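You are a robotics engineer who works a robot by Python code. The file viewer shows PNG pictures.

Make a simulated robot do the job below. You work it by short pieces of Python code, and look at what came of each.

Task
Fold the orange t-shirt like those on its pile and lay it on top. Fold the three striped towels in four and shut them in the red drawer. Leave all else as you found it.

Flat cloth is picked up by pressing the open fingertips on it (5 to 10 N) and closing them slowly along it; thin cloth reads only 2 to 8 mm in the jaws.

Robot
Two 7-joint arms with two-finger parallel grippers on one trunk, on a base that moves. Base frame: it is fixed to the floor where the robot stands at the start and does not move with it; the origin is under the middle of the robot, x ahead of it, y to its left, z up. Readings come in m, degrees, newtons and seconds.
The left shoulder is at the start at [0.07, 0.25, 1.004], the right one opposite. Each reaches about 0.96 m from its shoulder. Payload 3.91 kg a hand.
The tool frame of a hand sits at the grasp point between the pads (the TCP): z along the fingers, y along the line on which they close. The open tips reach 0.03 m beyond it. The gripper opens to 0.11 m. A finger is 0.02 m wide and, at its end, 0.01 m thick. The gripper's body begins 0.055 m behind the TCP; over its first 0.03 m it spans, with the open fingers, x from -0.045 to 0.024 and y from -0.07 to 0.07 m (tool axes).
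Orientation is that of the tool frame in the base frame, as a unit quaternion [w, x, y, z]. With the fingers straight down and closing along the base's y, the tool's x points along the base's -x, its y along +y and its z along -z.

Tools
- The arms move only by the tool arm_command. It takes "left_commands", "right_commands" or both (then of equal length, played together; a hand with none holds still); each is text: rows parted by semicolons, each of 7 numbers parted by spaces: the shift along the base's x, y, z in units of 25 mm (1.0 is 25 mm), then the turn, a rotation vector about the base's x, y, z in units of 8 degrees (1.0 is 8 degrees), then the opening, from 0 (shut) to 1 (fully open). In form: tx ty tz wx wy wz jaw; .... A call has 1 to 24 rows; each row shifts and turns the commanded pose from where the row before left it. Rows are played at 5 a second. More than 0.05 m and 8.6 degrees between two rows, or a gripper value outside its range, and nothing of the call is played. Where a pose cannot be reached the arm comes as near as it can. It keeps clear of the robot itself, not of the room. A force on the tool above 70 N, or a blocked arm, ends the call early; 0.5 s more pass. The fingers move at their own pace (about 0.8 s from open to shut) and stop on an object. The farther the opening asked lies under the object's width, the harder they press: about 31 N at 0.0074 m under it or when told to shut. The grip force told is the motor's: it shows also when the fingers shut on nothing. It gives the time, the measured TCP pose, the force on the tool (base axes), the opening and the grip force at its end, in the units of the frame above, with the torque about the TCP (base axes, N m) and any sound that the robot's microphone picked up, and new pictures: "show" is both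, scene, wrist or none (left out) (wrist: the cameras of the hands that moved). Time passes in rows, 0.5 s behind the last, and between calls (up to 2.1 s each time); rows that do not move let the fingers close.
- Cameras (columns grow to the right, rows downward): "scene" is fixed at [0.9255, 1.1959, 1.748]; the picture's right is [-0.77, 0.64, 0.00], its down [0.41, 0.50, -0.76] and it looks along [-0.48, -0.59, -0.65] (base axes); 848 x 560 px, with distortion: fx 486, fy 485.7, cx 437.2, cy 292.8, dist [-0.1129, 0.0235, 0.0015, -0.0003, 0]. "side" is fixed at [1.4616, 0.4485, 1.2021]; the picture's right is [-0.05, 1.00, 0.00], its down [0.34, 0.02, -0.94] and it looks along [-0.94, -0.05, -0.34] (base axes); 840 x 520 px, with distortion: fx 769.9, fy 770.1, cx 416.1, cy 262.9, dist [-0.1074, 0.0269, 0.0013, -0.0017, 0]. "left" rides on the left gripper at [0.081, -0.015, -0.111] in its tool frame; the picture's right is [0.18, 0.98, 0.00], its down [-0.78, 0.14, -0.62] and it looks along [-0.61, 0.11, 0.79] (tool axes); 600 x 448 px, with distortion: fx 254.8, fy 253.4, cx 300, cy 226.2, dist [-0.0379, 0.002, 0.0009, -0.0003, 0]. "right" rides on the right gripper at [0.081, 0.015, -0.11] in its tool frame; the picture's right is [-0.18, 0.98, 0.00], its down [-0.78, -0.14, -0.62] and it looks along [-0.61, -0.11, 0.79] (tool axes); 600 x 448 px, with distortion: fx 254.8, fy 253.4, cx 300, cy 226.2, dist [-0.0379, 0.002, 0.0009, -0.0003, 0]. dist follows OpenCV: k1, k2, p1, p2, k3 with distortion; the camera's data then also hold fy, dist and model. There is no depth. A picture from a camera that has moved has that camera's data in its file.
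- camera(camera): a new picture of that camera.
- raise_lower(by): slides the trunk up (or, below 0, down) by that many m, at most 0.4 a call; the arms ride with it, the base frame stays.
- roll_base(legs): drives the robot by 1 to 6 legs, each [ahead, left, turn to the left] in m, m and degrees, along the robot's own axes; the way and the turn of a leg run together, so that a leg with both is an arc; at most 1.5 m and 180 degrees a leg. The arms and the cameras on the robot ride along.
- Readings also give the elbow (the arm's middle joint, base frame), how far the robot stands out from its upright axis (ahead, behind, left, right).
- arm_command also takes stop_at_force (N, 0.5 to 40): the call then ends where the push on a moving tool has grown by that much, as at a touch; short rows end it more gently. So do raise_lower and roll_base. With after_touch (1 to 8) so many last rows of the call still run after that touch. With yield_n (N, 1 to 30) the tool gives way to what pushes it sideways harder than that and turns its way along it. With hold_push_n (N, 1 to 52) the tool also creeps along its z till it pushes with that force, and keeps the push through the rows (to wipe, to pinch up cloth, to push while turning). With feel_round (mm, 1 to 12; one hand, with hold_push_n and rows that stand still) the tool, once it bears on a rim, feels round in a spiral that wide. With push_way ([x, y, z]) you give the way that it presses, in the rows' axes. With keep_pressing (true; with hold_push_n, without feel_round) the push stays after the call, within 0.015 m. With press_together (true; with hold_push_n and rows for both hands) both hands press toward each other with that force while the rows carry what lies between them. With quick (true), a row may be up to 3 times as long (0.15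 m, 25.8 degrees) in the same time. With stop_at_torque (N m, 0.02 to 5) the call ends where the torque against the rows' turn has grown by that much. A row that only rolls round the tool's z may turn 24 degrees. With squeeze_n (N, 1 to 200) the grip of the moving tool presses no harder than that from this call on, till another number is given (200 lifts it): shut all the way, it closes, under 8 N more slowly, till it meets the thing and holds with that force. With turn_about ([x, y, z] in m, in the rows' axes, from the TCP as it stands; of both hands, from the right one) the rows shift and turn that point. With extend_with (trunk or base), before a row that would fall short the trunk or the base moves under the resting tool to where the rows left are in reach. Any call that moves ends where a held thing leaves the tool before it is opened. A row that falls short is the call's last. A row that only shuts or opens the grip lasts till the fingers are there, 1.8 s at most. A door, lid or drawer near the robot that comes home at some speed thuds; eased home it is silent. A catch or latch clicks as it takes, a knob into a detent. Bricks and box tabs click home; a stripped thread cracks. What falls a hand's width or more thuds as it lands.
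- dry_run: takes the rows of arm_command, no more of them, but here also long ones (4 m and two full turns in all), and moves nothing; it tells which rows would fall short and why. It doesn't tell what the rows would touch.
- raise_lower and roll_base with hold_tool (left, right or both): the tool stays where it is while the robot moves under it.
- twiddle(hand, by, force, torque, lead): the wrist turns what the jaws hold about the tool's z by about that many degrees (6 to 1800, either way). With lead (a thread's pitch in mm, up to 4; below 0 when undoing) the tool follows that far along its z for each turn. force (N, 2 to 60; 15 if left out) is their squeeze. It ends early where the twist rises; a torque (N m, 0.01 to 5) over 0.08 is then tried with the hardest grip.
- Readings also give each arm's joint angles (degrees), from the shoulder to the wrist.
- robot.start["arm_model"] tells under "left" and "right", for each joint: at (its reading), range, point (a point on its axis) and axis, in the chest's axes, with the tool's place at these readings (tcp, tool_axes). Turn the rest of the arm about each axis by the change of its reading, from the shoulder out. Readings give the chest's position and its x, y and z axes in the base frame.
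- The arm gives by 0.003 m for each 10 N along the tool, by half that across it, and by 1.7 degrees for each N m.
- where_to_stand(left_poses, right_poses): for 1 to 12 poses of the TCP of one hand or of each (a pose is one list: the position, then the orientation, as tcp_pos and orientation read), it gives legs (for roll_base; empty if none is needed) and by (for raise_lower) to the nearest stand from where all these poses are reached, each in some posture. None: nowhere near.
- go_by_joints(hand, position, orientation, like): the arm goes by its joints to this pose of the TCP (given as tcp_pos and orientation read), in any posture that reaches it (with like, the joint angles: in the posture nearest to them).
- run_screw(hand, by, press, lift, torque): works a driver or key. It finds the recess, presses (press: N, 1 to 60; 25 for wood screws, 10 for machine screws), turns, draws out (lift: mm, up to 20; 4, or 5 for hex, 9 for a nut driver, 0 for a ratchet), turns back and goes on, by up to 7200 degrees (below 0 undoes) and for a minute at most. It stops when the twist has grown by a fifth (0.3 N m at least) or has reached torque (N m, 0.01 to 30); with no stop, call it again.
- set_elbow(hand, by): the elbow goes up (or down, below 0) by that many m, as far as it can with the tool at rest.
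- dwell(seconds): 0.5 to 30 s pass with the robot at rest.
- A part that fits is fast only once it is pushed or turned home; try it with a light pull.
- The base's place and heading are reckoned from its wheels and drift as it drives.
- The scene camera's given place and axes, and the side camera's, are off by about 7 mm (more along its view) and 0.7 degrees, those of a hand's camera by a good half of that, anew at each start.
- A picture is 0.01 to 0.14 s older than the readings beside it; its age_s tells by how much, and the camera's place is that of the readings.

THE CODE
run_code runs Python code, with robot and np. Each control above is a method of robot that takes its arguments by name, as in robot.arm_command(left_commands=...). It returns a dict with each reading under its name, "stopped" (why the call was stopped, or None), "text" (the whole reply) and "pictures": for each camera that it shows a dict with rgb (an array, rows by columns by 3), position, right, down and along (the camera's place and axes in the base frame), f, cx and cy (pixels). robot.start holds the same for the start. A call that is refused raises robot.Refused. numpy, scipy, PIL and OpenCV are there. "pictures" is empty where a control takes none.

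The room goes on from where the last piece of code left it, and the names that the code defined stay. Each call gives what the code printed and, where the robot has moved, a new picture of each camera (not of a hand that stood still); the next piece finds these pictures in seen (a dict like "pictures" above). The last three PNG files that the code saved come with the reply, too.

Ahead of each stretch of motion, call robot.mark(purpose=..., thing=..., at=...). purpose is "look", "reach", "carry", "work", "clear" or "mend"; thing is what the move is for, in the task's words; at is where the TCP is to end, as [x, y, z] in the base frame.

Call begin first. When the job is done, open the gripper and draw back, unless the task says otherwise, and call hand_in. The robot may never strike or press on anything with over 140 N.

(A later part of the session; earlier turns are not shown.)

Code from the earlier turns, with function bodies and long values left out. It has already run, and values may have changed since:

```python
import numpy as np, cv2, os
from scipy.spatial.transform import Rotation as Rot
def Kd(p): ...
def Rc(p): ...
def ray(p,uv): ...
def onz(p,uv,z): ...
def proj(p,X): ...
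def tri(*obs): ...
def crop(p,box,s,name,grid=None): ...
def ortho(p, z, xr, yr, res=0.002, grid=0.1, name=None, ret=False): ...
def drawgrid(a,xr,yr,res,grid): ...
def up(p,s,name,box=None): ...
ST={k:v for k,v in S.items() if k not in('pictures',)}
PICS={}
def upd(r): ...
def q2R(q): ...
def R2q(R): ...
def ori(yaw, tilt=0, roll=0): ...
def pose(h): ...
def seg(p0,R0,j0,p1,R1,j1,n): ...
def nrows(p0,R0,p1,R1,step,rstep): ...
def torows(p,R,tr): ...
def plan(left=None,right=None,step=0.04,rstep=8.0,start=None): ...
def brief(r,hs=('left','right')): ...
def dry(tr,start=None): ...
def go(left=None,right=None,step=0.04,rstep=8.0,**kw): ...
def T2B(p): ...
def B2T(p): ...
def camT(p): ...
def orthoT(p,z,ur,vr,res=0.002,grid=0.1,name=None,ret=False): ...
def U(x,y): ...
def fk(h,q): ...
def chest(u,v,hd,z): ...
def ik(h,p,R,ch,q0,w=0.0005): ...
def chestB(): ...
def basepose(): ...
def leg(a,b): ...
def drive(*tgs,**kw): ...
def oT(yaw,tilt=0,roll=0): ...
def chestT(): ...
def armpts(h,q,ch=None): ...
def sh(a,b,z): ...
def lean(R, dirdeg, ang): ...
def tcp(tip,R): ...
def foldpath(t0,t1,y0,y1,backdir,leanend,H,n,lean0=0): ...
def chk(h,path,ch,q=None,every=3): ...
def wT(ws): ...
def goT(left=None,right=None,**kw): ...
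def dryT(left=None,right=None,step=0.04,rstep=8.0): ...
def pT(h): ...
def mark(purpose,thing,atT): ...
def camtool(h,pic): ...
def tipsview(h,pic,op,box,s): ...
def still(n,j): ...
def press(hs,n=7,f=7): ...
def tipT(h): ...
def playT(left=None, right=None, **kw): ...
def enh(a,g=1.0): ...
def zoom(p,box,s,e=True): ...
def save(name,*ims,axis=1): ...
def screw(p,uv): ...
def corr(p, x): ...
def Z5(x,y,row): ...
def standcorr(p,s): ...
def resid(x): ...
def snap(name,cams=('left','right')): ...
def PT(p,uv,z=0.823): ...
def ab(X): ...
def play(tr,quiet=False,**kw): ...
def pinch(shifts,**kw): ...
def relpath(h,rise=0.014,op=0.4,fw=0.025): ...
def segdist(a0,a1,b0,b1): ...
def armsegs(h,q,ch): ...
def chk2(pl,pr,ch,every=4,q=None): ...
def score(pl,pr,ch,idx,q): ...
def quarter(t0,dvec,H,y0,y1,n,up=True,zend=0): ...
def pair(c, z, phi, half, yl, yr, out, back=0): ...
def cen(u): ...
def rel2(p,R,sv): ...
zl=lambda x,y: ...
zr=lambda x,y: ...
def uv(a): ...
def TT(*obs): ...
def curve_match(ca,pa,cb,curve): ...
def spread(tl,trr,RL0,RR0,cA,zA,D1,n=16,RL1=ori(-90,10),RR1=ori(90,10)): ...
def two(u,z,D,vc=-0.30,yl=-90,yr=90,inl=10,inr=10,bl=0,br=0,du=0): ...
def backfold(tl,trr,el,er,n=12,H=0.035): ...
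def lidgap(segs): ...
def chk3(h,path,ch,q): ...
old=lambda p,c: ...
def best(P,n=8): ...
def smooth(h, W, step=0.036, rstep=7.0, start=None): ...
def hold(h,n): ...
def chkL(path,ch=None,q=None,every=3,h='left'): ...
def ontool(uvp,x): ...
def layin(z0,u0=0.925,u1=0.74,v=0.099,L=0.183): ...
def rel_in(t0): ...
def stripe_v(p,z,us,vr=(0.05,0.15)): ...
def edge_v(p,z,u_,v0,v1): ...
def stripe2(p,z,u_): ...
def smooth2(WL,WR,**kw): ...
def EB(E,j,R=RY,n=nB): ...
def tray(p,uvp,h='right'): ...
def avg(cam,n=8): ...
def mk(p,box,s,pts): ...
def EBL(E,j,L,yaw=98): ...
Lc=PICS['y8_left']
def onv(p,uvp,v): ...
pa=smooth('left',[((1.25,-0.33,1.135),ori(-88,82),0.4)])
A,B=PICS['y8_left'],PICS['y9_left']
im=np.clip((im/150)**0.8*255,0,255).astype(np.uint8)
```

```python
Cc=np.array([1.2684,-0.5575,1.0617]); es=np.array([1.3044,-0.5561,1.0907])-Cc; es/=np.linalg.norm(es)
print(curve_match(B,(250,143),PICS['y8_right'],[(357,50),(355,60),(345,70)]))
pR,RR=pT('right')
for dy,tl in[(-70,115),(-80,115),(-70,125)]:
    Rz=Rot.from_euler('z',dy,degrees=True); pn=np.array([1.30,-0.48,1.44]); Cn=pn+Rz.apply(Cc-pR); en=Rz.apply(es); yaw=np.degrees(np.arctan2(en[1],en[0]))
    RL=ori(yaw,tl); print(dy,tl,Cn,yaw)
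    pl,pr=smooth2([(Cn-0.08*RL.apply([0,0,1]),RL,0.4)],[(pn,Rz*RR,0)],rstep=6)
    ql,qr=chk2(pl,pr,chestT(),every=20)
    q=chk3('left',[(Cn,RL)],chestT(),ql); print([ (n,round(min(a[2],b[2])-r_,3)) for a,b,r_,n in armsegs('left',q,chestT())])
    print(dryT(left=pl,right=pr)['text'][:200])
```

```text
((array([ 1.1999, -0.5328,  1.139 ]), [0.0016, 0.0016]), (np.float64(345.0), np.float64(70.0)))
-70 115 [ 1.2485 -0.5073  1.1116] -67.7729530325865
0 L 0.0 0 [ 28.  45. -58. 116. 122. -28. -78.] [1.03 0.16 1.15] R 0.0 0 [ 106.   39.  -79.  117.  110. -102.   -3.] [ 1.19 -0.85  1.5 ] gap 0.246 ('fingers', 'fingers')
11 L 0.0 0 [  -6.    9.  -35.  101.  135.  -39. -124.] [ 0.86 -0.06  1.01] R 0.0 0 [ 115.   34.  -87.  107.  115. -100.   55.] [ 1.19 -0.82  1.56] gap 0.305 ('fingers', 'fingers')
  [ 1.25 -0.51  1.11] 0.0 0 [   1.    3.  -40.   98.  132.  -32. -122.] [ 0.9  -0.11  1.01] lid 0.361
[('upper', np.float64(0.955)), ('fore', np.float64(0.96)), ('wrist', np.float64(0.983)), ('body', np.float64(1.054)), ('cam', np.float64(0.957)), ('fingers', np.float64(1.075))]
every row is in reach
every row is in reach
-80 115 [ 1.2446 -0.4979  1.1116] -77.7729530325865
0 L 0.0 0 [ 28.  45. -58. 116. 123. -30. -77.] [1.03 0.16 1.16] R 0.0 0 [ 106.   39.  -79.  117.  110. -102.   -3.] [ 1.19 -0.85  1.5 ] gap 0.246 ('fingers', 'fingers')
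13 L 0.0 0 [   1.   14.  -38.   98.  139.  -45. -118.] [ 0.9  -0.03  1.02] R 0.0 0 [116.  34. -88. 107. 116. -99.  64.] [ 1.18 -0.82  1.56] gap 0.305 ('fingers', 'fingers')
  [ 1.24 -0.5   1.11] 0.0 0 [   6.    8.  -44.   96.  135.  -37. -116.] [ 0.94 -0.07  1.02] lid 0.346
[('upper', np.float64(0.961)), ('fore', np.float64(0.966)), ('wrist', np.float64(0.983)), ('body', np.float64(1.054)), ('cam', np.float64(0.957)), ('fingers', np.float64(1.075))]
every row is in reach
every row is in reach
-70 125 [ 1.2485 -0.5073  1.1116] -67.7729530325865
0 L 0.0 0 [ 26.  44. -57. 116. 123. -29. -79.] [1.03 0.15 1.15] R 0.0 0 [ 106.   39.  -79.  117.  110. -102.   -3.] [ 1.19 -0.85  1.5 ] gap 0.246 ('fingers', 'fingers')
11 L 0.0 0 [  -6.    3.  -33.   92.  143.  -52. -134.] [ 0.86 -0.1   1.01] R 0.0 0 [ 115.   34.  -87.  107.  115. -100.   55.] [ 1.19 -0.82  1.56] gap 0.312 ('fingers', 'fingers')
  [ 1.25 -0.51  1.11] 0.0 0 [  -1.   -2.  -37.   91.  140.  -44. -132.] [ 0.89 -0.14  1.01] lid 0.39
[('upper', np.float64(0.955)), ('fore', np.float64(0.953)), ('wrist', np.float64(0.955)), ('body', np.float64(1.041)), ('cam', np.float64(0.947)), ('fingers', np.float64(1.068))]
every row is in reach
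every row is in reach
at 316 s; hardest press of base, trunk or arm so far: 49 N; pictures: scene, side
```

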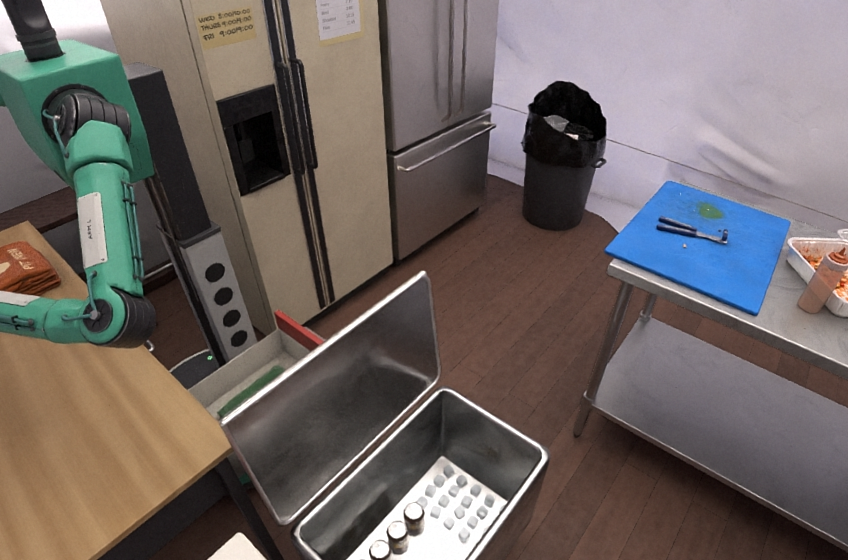

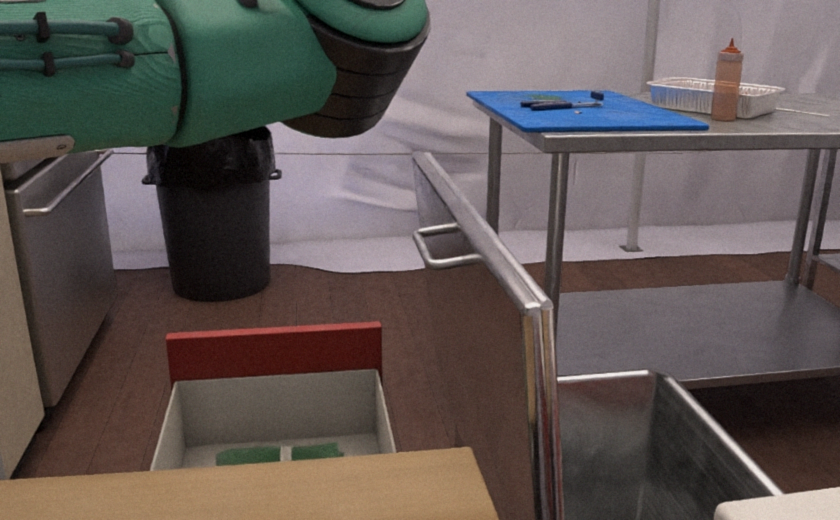

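```python
dy,tl=-80,120
Rz=Rot.from_euler('z',dy,degrees=True); pn=np.array([1.30,-0.48,1.44]); Cn=pn+Rz.apply(Cc-pR); en=Rz.apply(es); yaw=np.degrees(np.arctan2(en[1],en[0]))
RL=ori(yaw,tl)
pl,pr=smooth2([(Cn-0.085*RL.apply([0,0,1]),RL,0.4)],[(pn,Rz*RR,0)],rstep=5.5)
pl+=[pl[-1]]; pr+=[pr[-1]]
mark('reach','yellow striped towel',Cn)
r=playT(left=pl,right=pr)
```

```text
t 320.3 chest z 1.4091 []
  left T=[ 1.2285 -0.4255  1.0696] err=[-0.0006  0.0004  0.0005] 0.2deg F=[-0.2, -1.1, 0.8] open=0.0444 elbowT=[ 0.89 -0.04  1.02] q=[  -0.   12.  -36.   94.  142.  -51. -123.]
  right T=[ 1.2993 -0.4803  1.4399] err=[-0.0006 -0.0005 -0.0001] 0.3deg F=[-0.2, 0.8, -0.2] open=0.0044 elbowT=[ 1.18 -0.83  1.56] q=[ 116.   35.  -88.  107.  116. -100.   65.]
at 320 s; hardest press of base, trunk or arm so far: 49 N; pictures: scene, right, left, side
```

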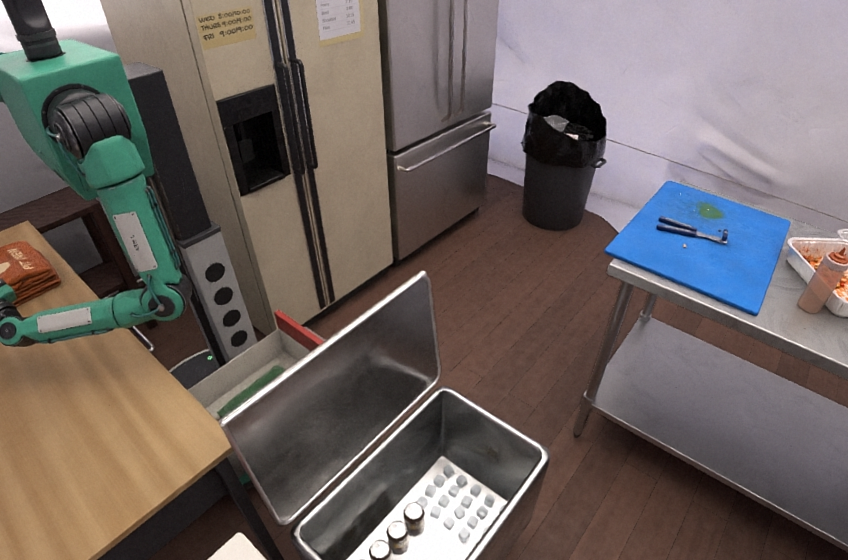

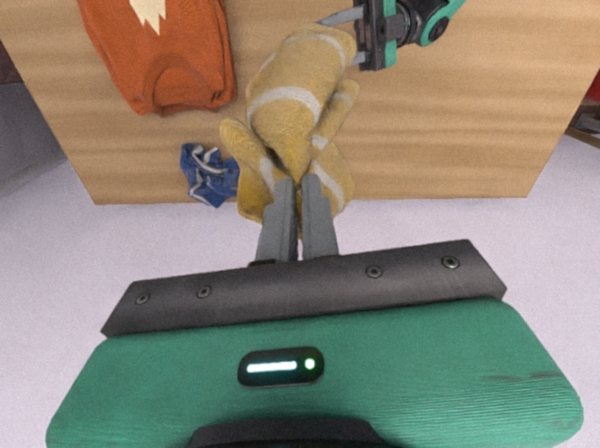

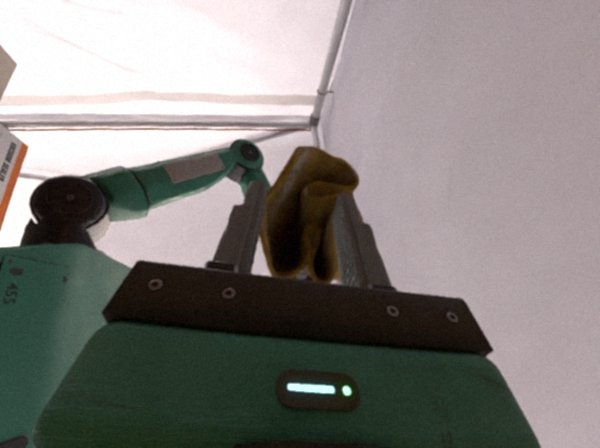

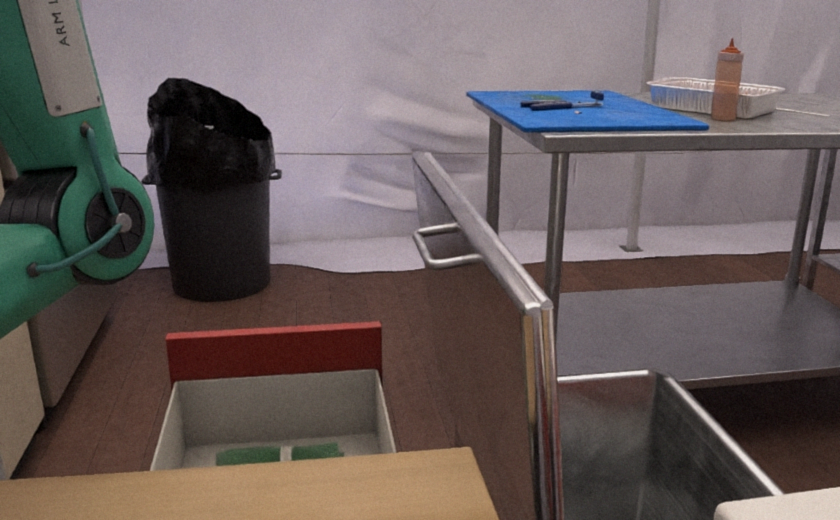

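```python
PICS['y10_left']=avg('left',3); PICS['y10_right']=avg('right',3)
def br(a,m=150): return np.clip((a.astype(float)/m)**0.8*255,0,255).astype(np.uint8)
p=dict(PICS['y10_left']); p['rgb']=br(p['rgb'],190)
crop(p,(160,20,440,290),4,'a.png',grid=20)
crop(PICS['y10_right'],(180,0,420,260),4,'b.png',grid=20)
print(Cn,proj(PICS['y10_left'],T2B(Cn)[None]),proj(PICS['y10_right'],T2B(Cn)[None]))
```

```text
[ 1.2446 -0.4979  1.1116] [[299.6961 165.5817]] [[288.0249  54.8085]]
at 322 s; hardest press of base, trunk or arm so far: 49 N; pictures: a.png, b.png
```

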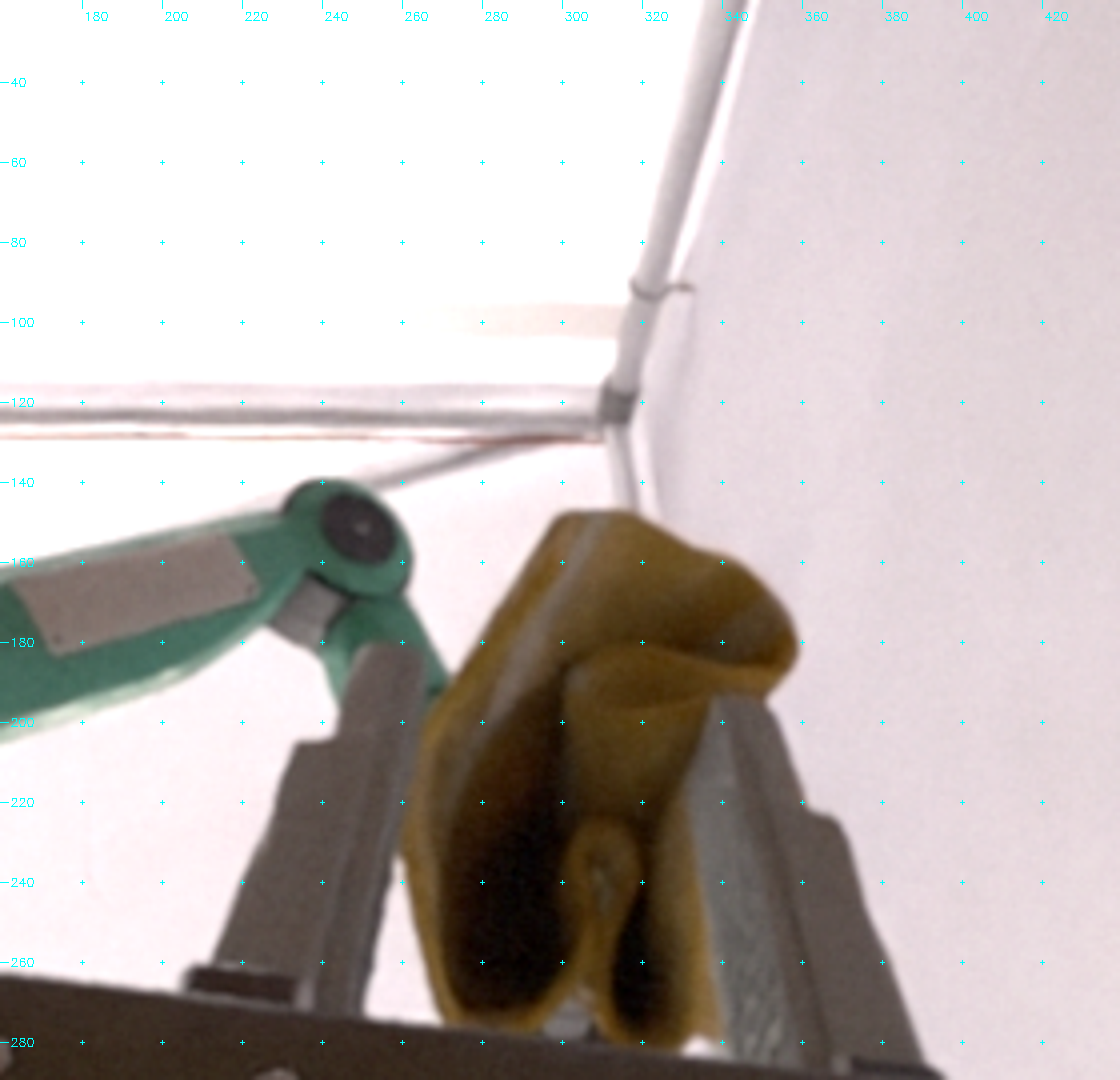

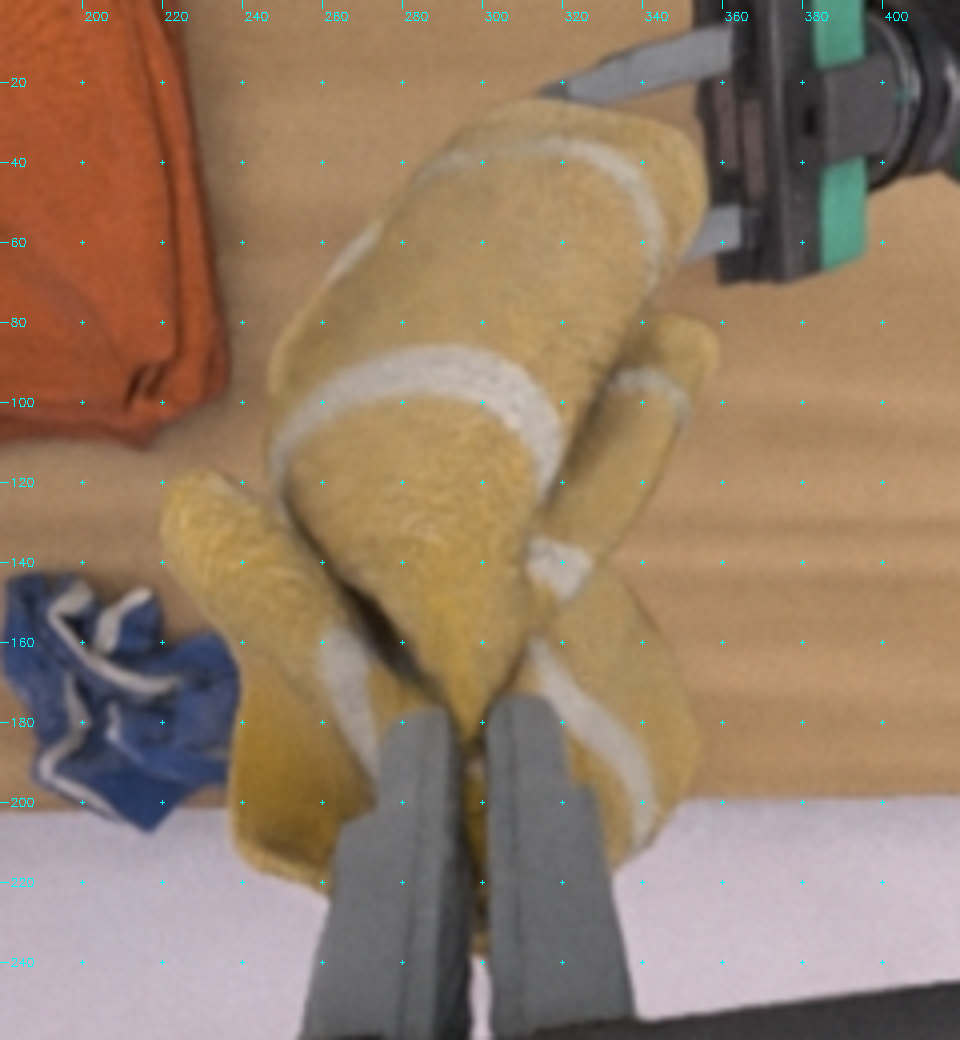

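```python
Lq=PICS['y10_left']
def onZ(p,uvp,z):
    o=B2T(p['position']); d=B2T(np.array(ray(p,uvp)).ravel()[:3]); return o+d*(z-o[2])/d[2]
C1=onZ(Lq,(298.5,148),1.108); S1=onZ(Lq,(308,148),1.137); print(C1,S1,np.linalg.norm(C1-S1))
for q_ in[(285,172),(275,190),(265,204),(260,225)]:
    print(q_,[(onZ(Lq,q_,z).round(3).tolist(),proj(PICS['y10_right'],T2B(onZ(Lq,q_,z))[None])[0].round().tolist()) for z in(1.125,1.145,1.165,1.185)])
p=dict(Lq); p['rgb']=br(p['rgb'],110); crop(p,(250,135,370,255),9,'a.png',grid=10)
print(tray(Lq,(298.5,148),'left'))
```

```text
[ 1.2448 -0.5126  1.108 ] [ 1.2611 -0.5357  1.137 ] 0.040507068109705564
(285, 172) [([1.234, -0.501, 1.125], [285.0, 47.0]), ([1.237, -0.514, 1.145], [275.0, 50.0]), ([1.241, -0.527, 1.165], [263.0, 54.0]), ([1.244, -0.54, 1.185], [250.0, 59.0])]
(275, 190) [([1.224, -0.484, 1.125], [298.0, 38.0]), ([1.226, -0.495, 1.145], [289.0, 40.0]), ([1.229, -0.506, 1.165], [279.0, 43.0]), ([1.231, -0.518, 1.185], [268.0, 46.0])]
(265, 204) [([1.215, -0.471, 1.125], [307.0, 30.0]), ([1.216, -0.481, 1.145], [299.0, 31.0]), ([1.218, -0.491, 1.165], [291.0, 32.0]), ([1.219, -0.501, 1.185], [282.0, 33.0])]
(260, 225) [([1.21, -0.453, 1.125], [320.0, 25.0]), ([1.211, -0.461, 1.145], [315.0, 26.0]), ([1.212, -0.469, 1.165], [309.0, 26.0]), ([1.212, -0.477, 1.185], [302.0, 26.0])]
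(array([ 0.0863, -0.0133, -0.1063]), array([-0.3495,  0.0497,  0.9356]))
at 322 s; hardest press of base, trunk or arm so far: 49 N; pictures: a.png
```

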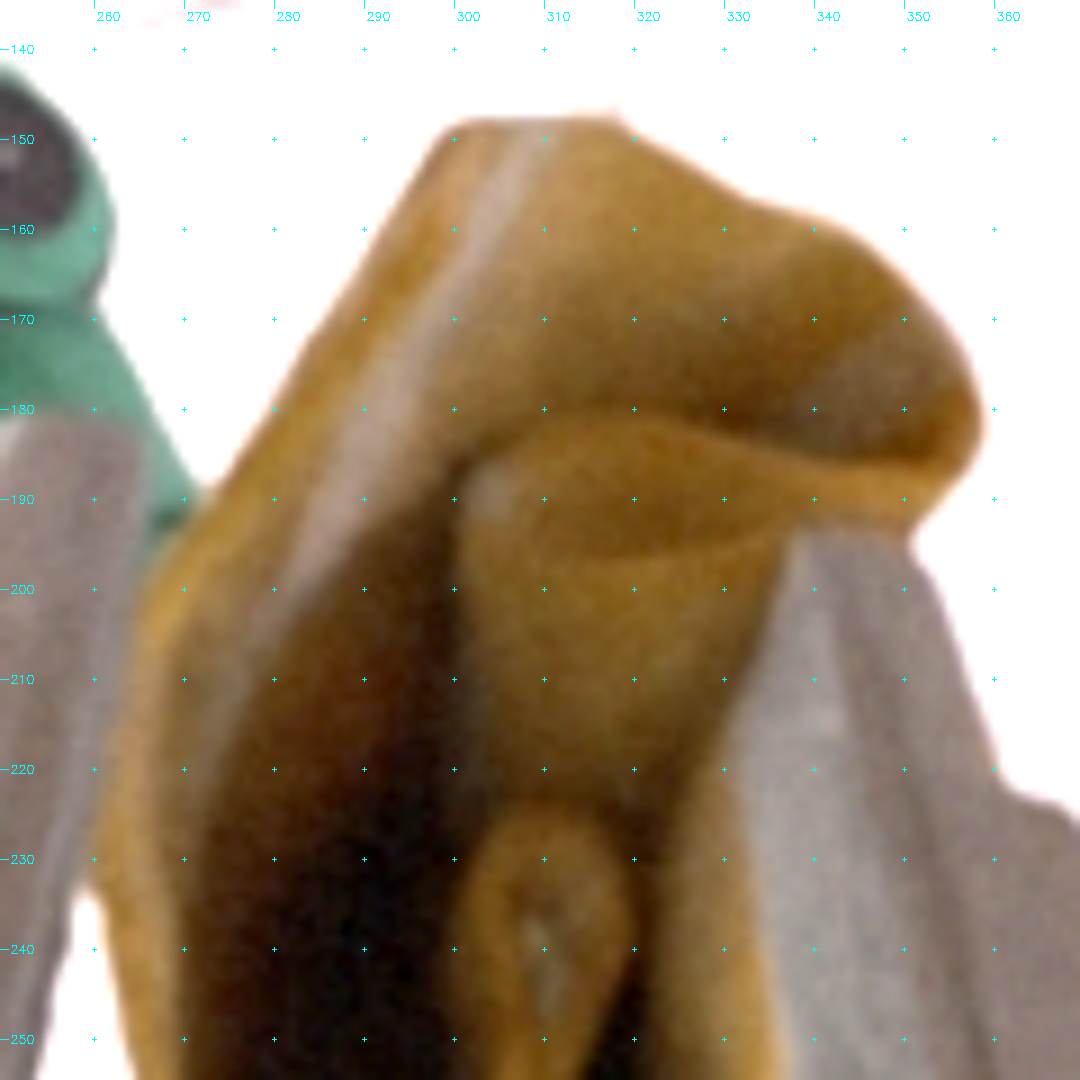

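```python
RL=ori(-62,123); tip=np.array([1.250,-0.5195,1.134]); z=RL.apply([0,0,1])
pa=smooth('left',[(tcp(tip,RL)-0.04*z,RL,0.38),(tcp(tip,RL),RL,0.34)],step=0.016,rstep=5)
print(dryT(left=pa)['text'][:100])
r=playT(left=pa)
PICS['y11_left']=avg('left',1)
p=dict(PICS['y11_left']); p['rgb']=br(p['rgb'],130); crop(p,(220,130,380,290),6.5,'a.png',grid=20)
print(ST['right_opening'])
```

```text
every row is in reach
every row is in reach
t 324.4 chest z 1.4093 []
  left T=[ 1.238  -0.4973  1.1169] err=[-0.0002 -0.0001 -0.0008] 0.3deg F=[-0.3, -0.4, 0.7] open=0.0374 elbowT=[ 0.86 -0.14  1.01] q=[  -5.   -2.  -36.   97.  138.  -39. -134.]
0.0044
at 325 s; hardest press of base, trunk or arm so far: 49 N; pictures: scene, left, side, a.png
```

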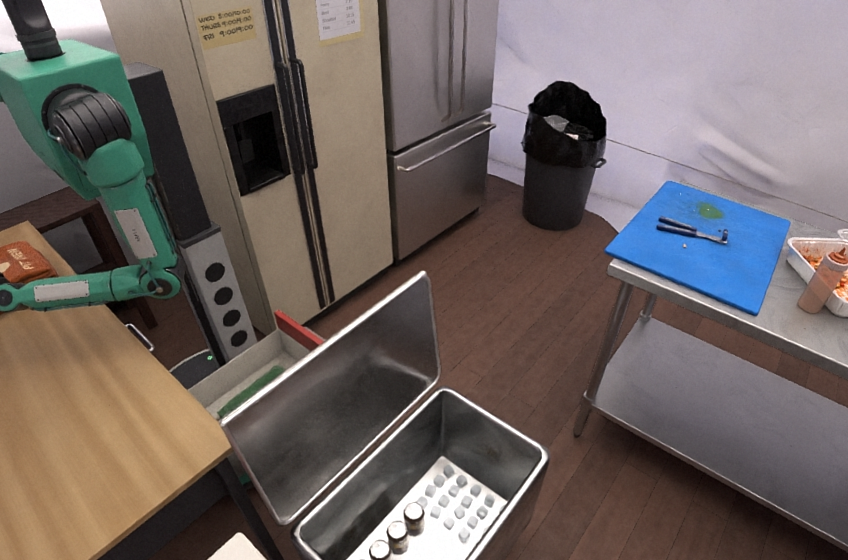

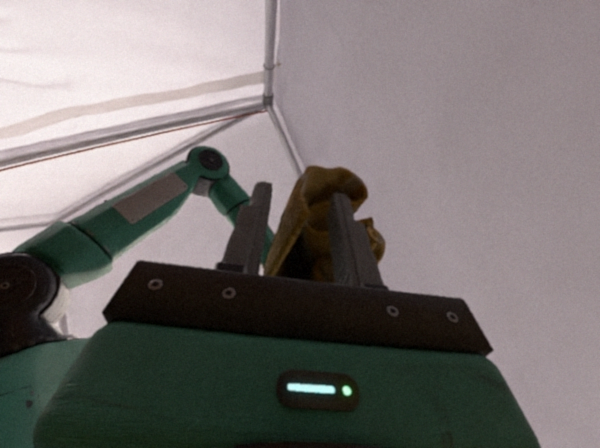

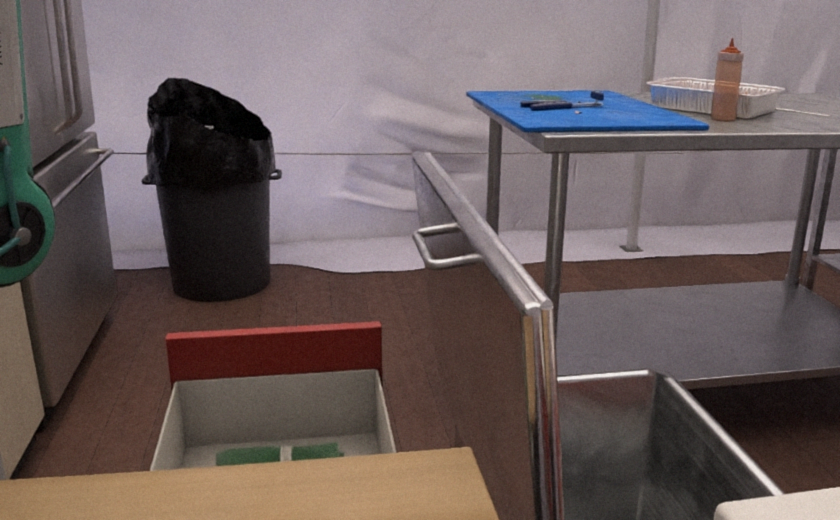

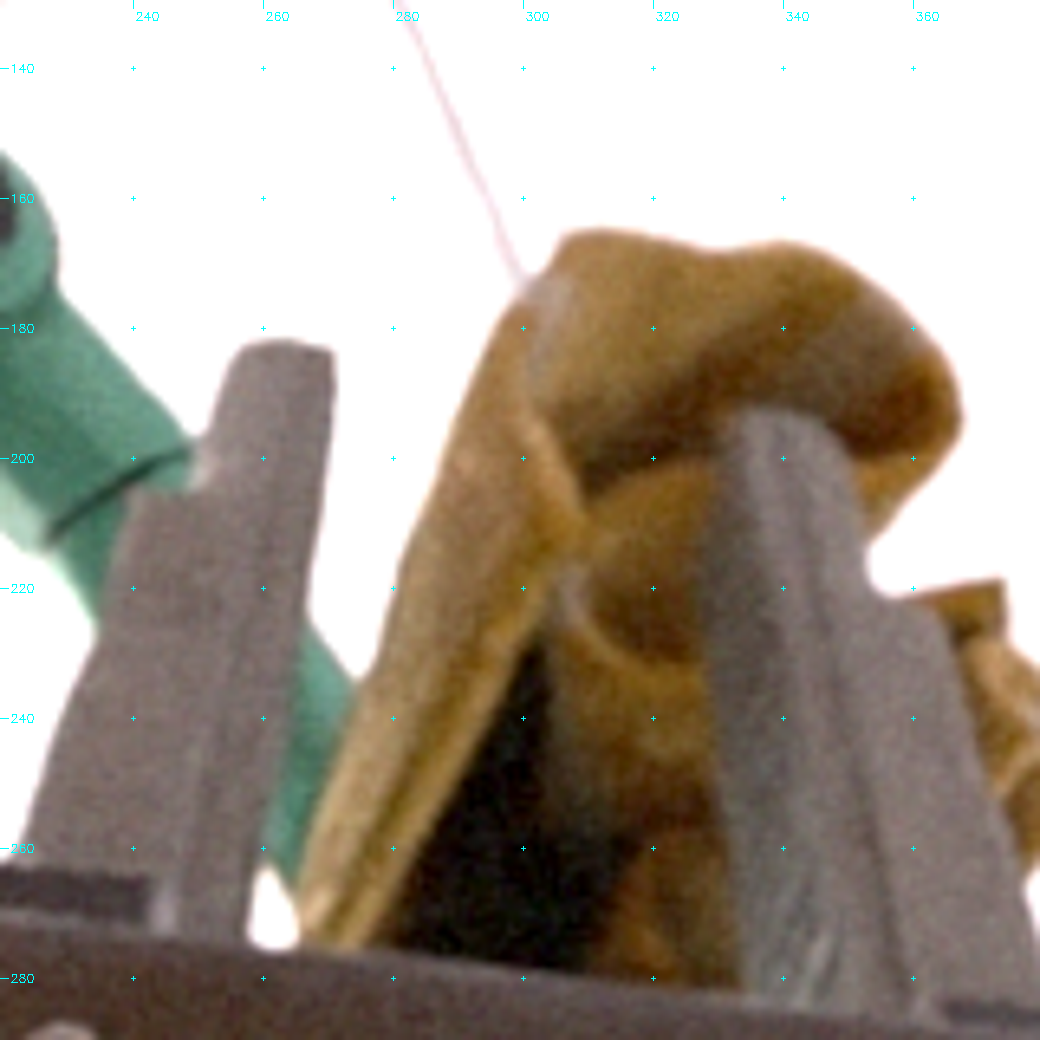

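```python
X,e=TT((PICS['y10_left'],(299.5,148.5)),(PICS['y11_left'],(308,211))); p,R=pT('left'); ct=R.inv().apply(X-p); print(X,e,ct)
X2,e=TT((PICS['y10_left'],(308,148)),(PICS['y11_left'],(302,174))); print(X2,e,R.inv().apply(X2-p))
sh_=np.array([ct[0]-0.009,0,ct[2]-0.006]); print('shift',sh_)
if np.linalg.norm(sh_)<0.02:
    p2=p+R.apply(sh_)
    r=playT(left=[(p2,R,0.3),(p2,R,0.2),(p2,R,0.1),(p2,R,0),(p2,R,0),(p2,R,0)])
    print(r['left_opening'],r['left_gripper_force'])
    PICS['y12_left']=avg('left',1)
    p=dict(PICS['y12_left']); p['rgb']=br(p['rgb'],130); crop(p,(220,130,380,290),6.5,'a.png',grid=20)
```

```text
[ 1.2413 -0.5003  1.0934] [0.0007, 0.0007] [ 0.0219  0.0015 -0.0093]
[ 1.2655 -0.5469  1.1507] [0.0005, 0.0005] [0.0025 0.0013 0.0659]
shift [ 0.0129  0.     -0.0153]
at 325 s; hardest press of base, trunk or arm so far: 49 N; pictures: none, as the robot has not moved
```

```python
p,R=pT('left'); p2=p+R.apply([0.004,0.001,-0.005])
r=playT(left=[(p2,R,0.27),(p2,R,0.18),(p2,R,0.09),(p2,R,0),(p2,R,0),(p2,R,0)])
print(r['left_opening'],r['left_gripper_force'],r['right_opening'])
PICS['y12_left']=avg('left',1)
p=dict(PICS['y12_left']); p['rgb']=br(p['rgb'],130); crop(p,(220,130,380,290),6.5,'a.png',grid=20)
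```

```text
t 332.0 chest z 1.4093 []
  left T=[ 1.2379 -0.4949  1.1111] err=[-0.0001  0.0002  0.0003] 0.3deg F=[-0.2, -0.7, 0.6] open=0.0034 elbowT=[ 0.86 -0.14  1.01] q=[  -6.   -2.  -35.   96.  138.  -40. -134.]
0.0034 8.4 0.0044
at 332 s; hardest press of base, trunk or arm so far: 49 N; pictures: scene, left, side, a.png
```

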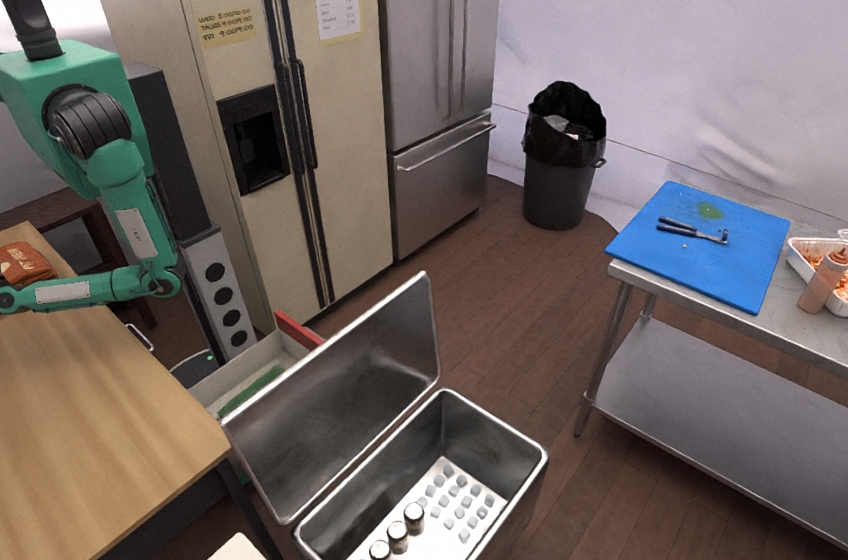

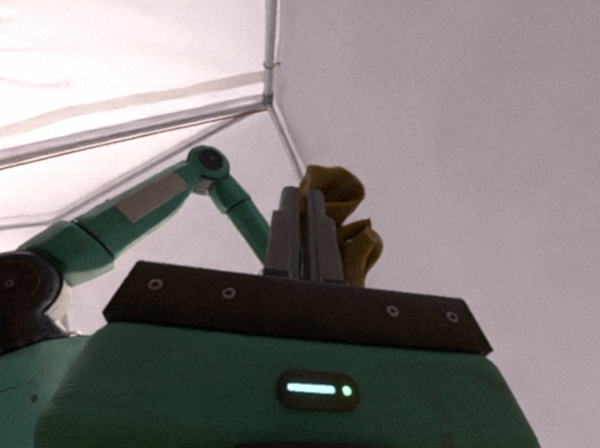

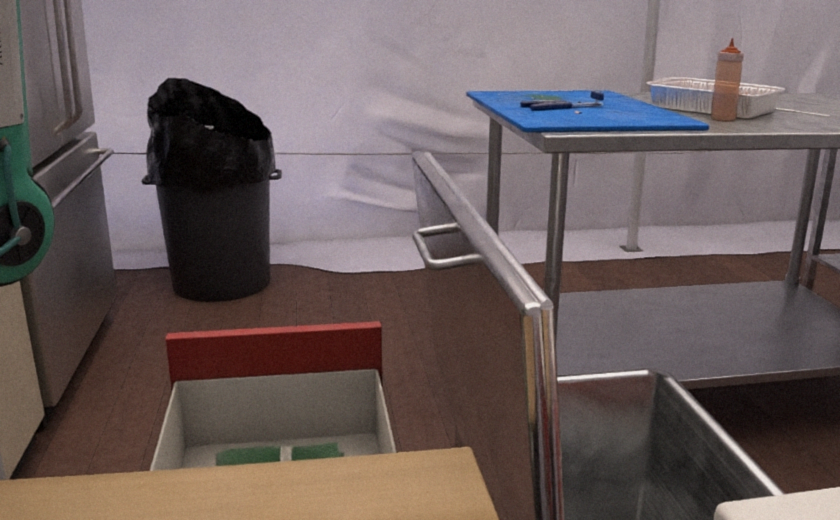

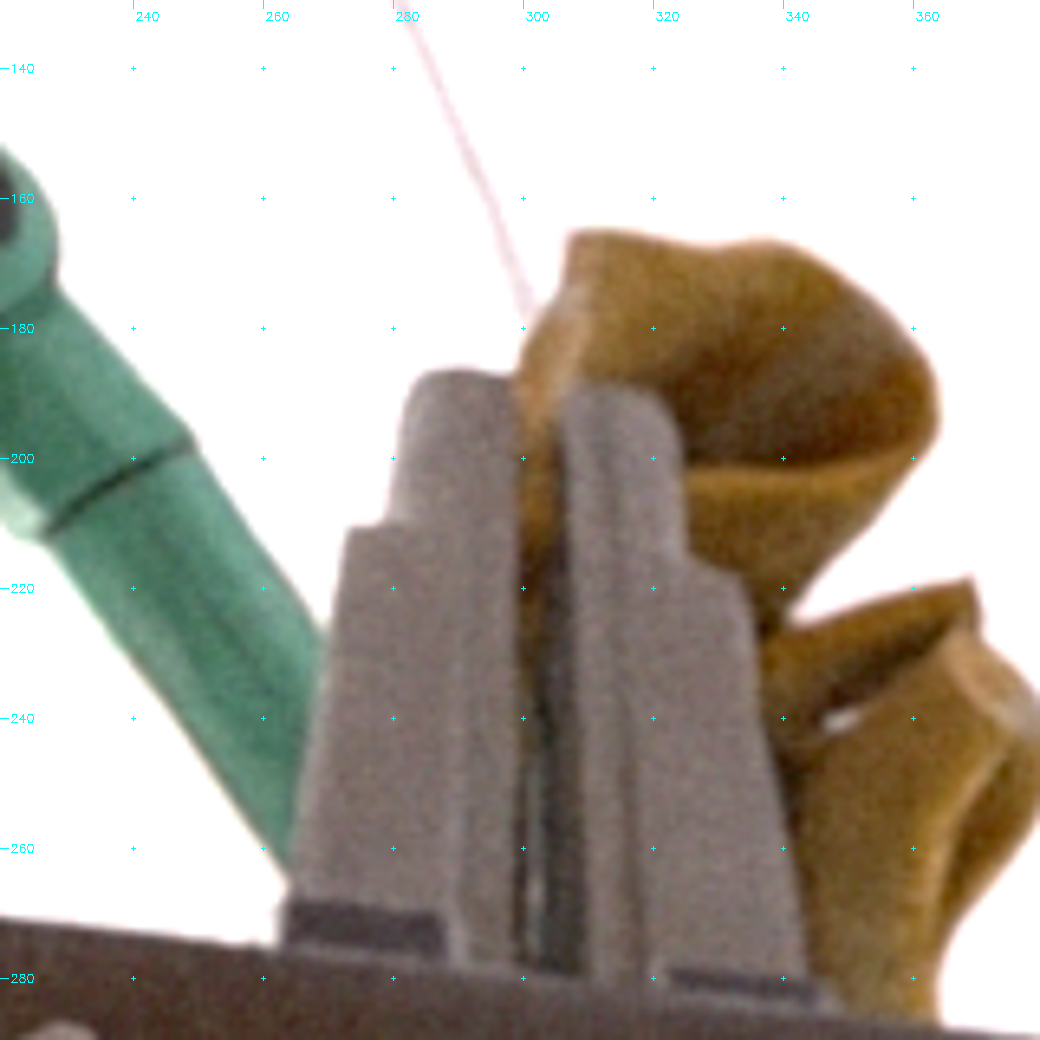

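```python
def W_(tip,R,j=0): return (tcp(tip,R),R,j)
WL=[W_((1.25,-0.40,1.165),ori(-72,92)),W_((1.255,-0.30,1.24),ori(-82,55)),W_((1.26,-0.26,1.33),ori(-88,22)),W_((1.26,-0.25,1.40),ori(-90,0))]
WR=[W_((1.295,-0.50,1.38),ori(28,3)),W_((1.28,-0.51,1.33),ori(48,10)),W_((1.265,-0.49,1.27),ori(68,20)),W_((1.25,-0.44,1.225),ori(85,30))]
pl,pr=smooth2(WL,WR)
print(len(pl),[round(float(np.linalg.norm(a[0]+0.03*a[1].apply([0,0,1])-b[0]-0.03*b[1].apply([0,0,1]))),3) for a,b in zip(pl,pr)])
ql,qr=chk2(pl,pr,chestT(),every=3)
d=dryT(left=pl,right=pr); print(d['text'][:300])
pr2=smooth('right',[W_((1.25,-0.44,1.225),ori(85,30),0.3),((1.235,-0.53,1.24),ori(85,38),0.5),((1.21,-0.63,1.20),ori(85,45),0.6)],start=pr[-1])
chk2([pl[-1]]*len(pr2),pr2,chestT(),every=3,q=(ql,qr));
```

```text
19 [0.275, 0.263, 0.252, 0.244, 0.237, 0.23, 0.226, 0.224, 0.223, 0.222, 0.22, 0.219, 0.221, 0.225, 0.229, 0.234, 0.239, 0.247, 0.259]
0 L 0.0 0 [  -3.    6.  -38.  103.  136.  -32. -125.] [ 0.88 -0.08  1.01] R 0.0 0 [ 115.   35.  -87.  108.  114. -100.   61.] [ 1.18 -0.83  1.55] gap 0.252 ('fingers', 'fingers')
3 L 0.0 0 [  20.   37.  -59.  120.  143.   -6. -107.] [1.   0.11 1.1 ] R 0.0 0 [112.  39. -86. 112. 111. -97.  49.] [ 1.18 -0.85  1.53] gap 0.221 ('fingers', 'fingers')
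6 L 0.0 0 [ 23.  46. -46. 130.  79. -30. -29.] [1.01 0.16 1.15] R 0.0 0 [109.  43. -86. 118. 107. -93.  37.] [ 1.17 -0.88  1.51] gap 0.203 ('fingers', 'fingers')
9 L 0.0 0 [ 40.  52. -45. 132.  86. -53. -18.] [1.06 0.19 1.22] R 0.0 0 [105.  47. -85. 124. 102. -87.  26.] [ 1.15 -0.9   1.48] gap 0.198 ('fingers', 'fingers')
12 L 0.0 0 [ 60.  49. -48. 130.  93. -77. -11.] [1.13 0.17 1.28] R 0.0 0 [ 99.  50. -85. 128.  98. -79.  16.] [ 1.14 -0.91  1.45] gap 0.195 ('fingers', 'fingers')
15 L 0.0 0 [  78.   40.  -53.  123.  101. -100.   -5.] [1.19 0.13 1.36] R 0.0 0 [ 93.  52. -86. 130.  95. -71.   4.] [ 1.14 -0.92  1.43] gap 0.199 ('fingers', 'body')
18 L 0.0 0 [  98.   33.  -65.  114.  110. -113.   -3.] [1.22 0.09 1.47] R 0.0 0 [ 87.  50. -86. 129.  93. -63.  -7.] [ 1.15 -0.91  1.4 ] gap 0.202 ('fingers', 'body')
every row is in reach
every row is in reach
0 L 0.0 0 [  98.   33.  -65.  114.  110. -113.   -3.] [1.22 0.09 1.47] R 0.0 0 [ 87.  52. -86. 130.  94. -61.  -8.] [ 1.14 -0.92  1.39] gap 0.21 ('fingers', 'body')
3 L 0.0 0 [  98.   33.  -65.  114.  110. -113.   -3.] [1.22 0.09 1.47] R 0.0 0 [ 80.  74. -85. 133. 106. -53. -35.] [ 1.   -1.    1.39] gap 0.332 ('fingers', 'fingers')
5 L 0.0 0 [  98.   33.  -65.  114.  110. -113.   -3.] [1.22 0.09 1.47] R 0.0 0 [ 75.  85. -88. 131. 116. -49. -55.] [ 0.93 -1.01  1.39] gap 0.39 ('upper', 'upper')
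at 332 s; hardest press of base, trunk or arm so far: 49 N; pictures: scene, side
```

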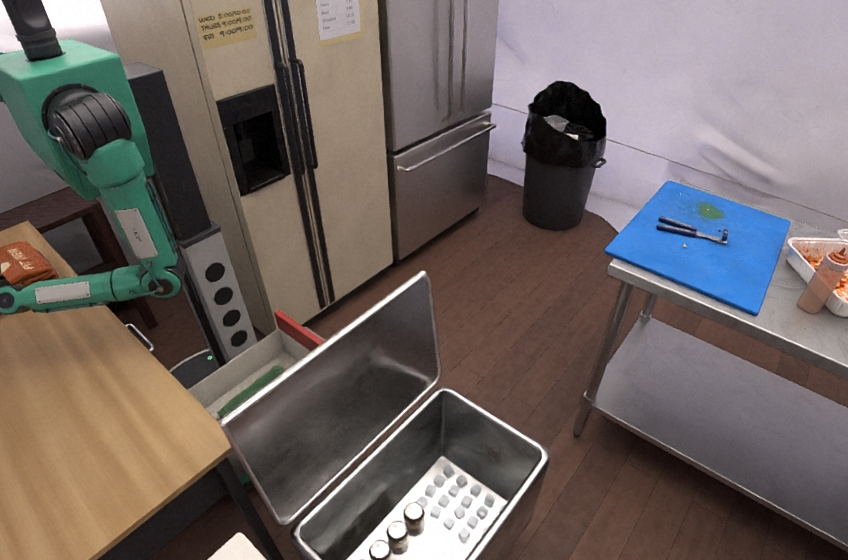

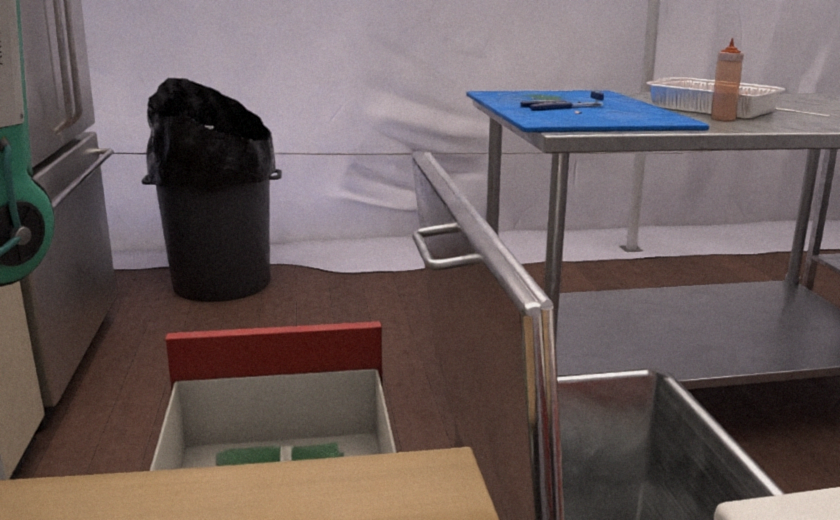

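```python
WL=[W_((1.255,-0.42,1.16),ori(-88,95)),W_((1.258,-0.31,1.235),ori(-92,55)),W_((1.26,-0.265,1.325),ori(-91,24)),W_((1.26,-0.25,1.395),ori(-90,4))]
WR=[W_((1.295,-0.50,1.38),ori(28,3)),W_((1.28,-0.51,1.33),ori(48,10)),W_((1.265,-0.48,1.26),ori(68,20)),W_((1.25,-0.42,1.205),ori(85,30))]
pl,pr=smooth2(WL,WR)
print(len(pl),[round(float(np.linalg.norm(a[0]+0.03*a[1].apply([0,0,1])-b[0]-0.03*b[1].apply([0,0,1]))),3) for a,b in zip(pl,pr)])
ql,qr=chk2(pl,pr,chestT(),every=2)
d=dryT(left=pl,right=pr); print(d['text'][:300])
if 'short' not in d['text']:
    mark('work','yellow striped towel',pl[-1][0])
    r=playT(left=pl,right=pr)
    if not r['stopped'] and r['left_opening']>0.002:
        p,R=pT('right')
        pr2=[(p,R,0.2),(p,R,0.35)]+smooth('right',[((1.235,-0.53,1.225),ori(85,38),0.5),((1.21,-0.63,1.20),ori(85,45),0.6)],start=(p,R,0.35))
        mark('clear','yellow striped towel',pr2[-1][0])
        r=playT(right=pr2)
```

```text
19 [0.278, 0.266, 0.254, 0.243, 0.233, 0.224, 0.217, 0.212, 0.209, 0.208, 0.205, 0.201, 0.2, 0.202, 0.208, 0.215, 0.225, 0.238, 0.255]
0 L 0.0 0 [  -1.    5.  -38.  100.  136.  -35. -126.] [ 0.89 -0.09  1.01] R 0.0 0 [ 115.   35.  -87.  108.  114. -100.   61.] [ 1.18 -0.83  1.55] gap 0.255 ('fingers', 'fingers')
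2 L 0.0 0 [   9.   20.  -46.  107.  134.  -29. -108.] [0.96 0.01 1.04] R 0.0 0 [113.  38. -87. 111. 112. -98.  52.] [ 1.18 -0.85  1.54] gap 0.232 ('fingers', 'fingers')
4 L 0.0 0 [ 22.  33. -54. 112. 132. -28. -91.] [1.03 0.09 1.1 ] R 0.0 0 [111.  40. -86. 114. 110. -96.  45.] [ 1.17 -0.86  1.53] gap 0.21 ('fingers', 'fingers')
6 L 0.0 0 [ 37.  44. -63. 118. 124. -27. -72.] [1.07 0.15 1.18] R 0.0 0 [109.  43. -85. 118. 107. -93.  37.] [ 1.17 -0.88  1.51] gap 0.194 ('fingers', 'fingers')
8 L 0.0 0 [ 51.  52. -68. 123. 112. -32. -51.] [1.09 0.19 1.25] R 0.0 0 [106.  46. -85. 122. 104. -89.  30.] [ 1.16 -0.89  1.49] gap 0.186 ('fingers', 'fingers')
10 L 0.0 0 [ 63.  55. -70. 126. 106. -45. -36.] [1.1  0.2  1.31] R 0.0 0 [103.  48. -85. 125. 100. -84.  23.] [ 1.15 -0.9   1.47] gap 0.18 ('fingers', 'fingers')
12 L 0.0 0 [ 74.  55. -70. 127. 104. -59. -24.] [1.12 0.2  1.35] R 0.0 0 [ 99.  49. -86. 128.  97. -79.  17.] [ 1.15 -0.91  1.45] gap 0.175 ('fingers', 'fingers')
14 L 0.0 0 [ 86.  51. -71. 125. 106. -74. -16.] [1.15 0.18 1.4 ] R 0.0 0 [ 94.  50. -86. 129.  93. -73.  10.] [ 1.15 -0.91  1.43] gap 0.181 ('fingers', 'body')
16 L 0.0 0 [ 96.  45. -73. 121. 109. -89. -11.] [1.18 0.15 1.45] R 0.0 0 [ 90.  49. -87. 130.  91. -67.   3.] [ 1.16 -0.9   1.41] gap 0.18 ('fingers', 'body')
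18 L 0.0 0 [ 106.   38.  -75.  115.  113. -102.   -7.] [1.2  0.11 1.5 ] R 0.0 0 [ 86.  46. -88. 129.  89. -61.  -4.] [ 1.17 -0.89  1.39] gap 0.189 ('fingers', 'wrist')
every row is in reach
every row is in reach
t 336.8 chest z 1.4098 []
  left T=[ 1.2604 -0.2475  1.4249] err=[ 0.0003  0.0005 -0.    ] 0.3deg F=[0.6, -0.7, -0.9] open=0.0034 elbowT=[1.18 0.12 1.53] q=[112.  39. -82. 116. 116. -97.  -9.]
  right T=[ 1.2479 -0.4346  1.2318] err=[-0.0009  0.0002  0.0008] 0.3deg F=[0.7, 1.3, 0.9] open=0.0043 elbowT=[ 1.16 -0.89  1.39] q=[ 86.  47. -87. 130.  89. -61.  -3.]
t 339.8 chest z 1.4095 []
  right T=[ 1.211  -0.6295  1.1991] err=[ 0.0008  0.0007 -0.0009] 0.2deg F=[1.3, 0.7, 0.5] open=0.0665 elbowT=[ 0.93 -1.01  1.39] q=[ 70.  86. -82. 131. 116. -50. -55.]
at 340 s; hardest press of base, trunk or arm so far: 49 N; pictures: scene, right, left, side
```

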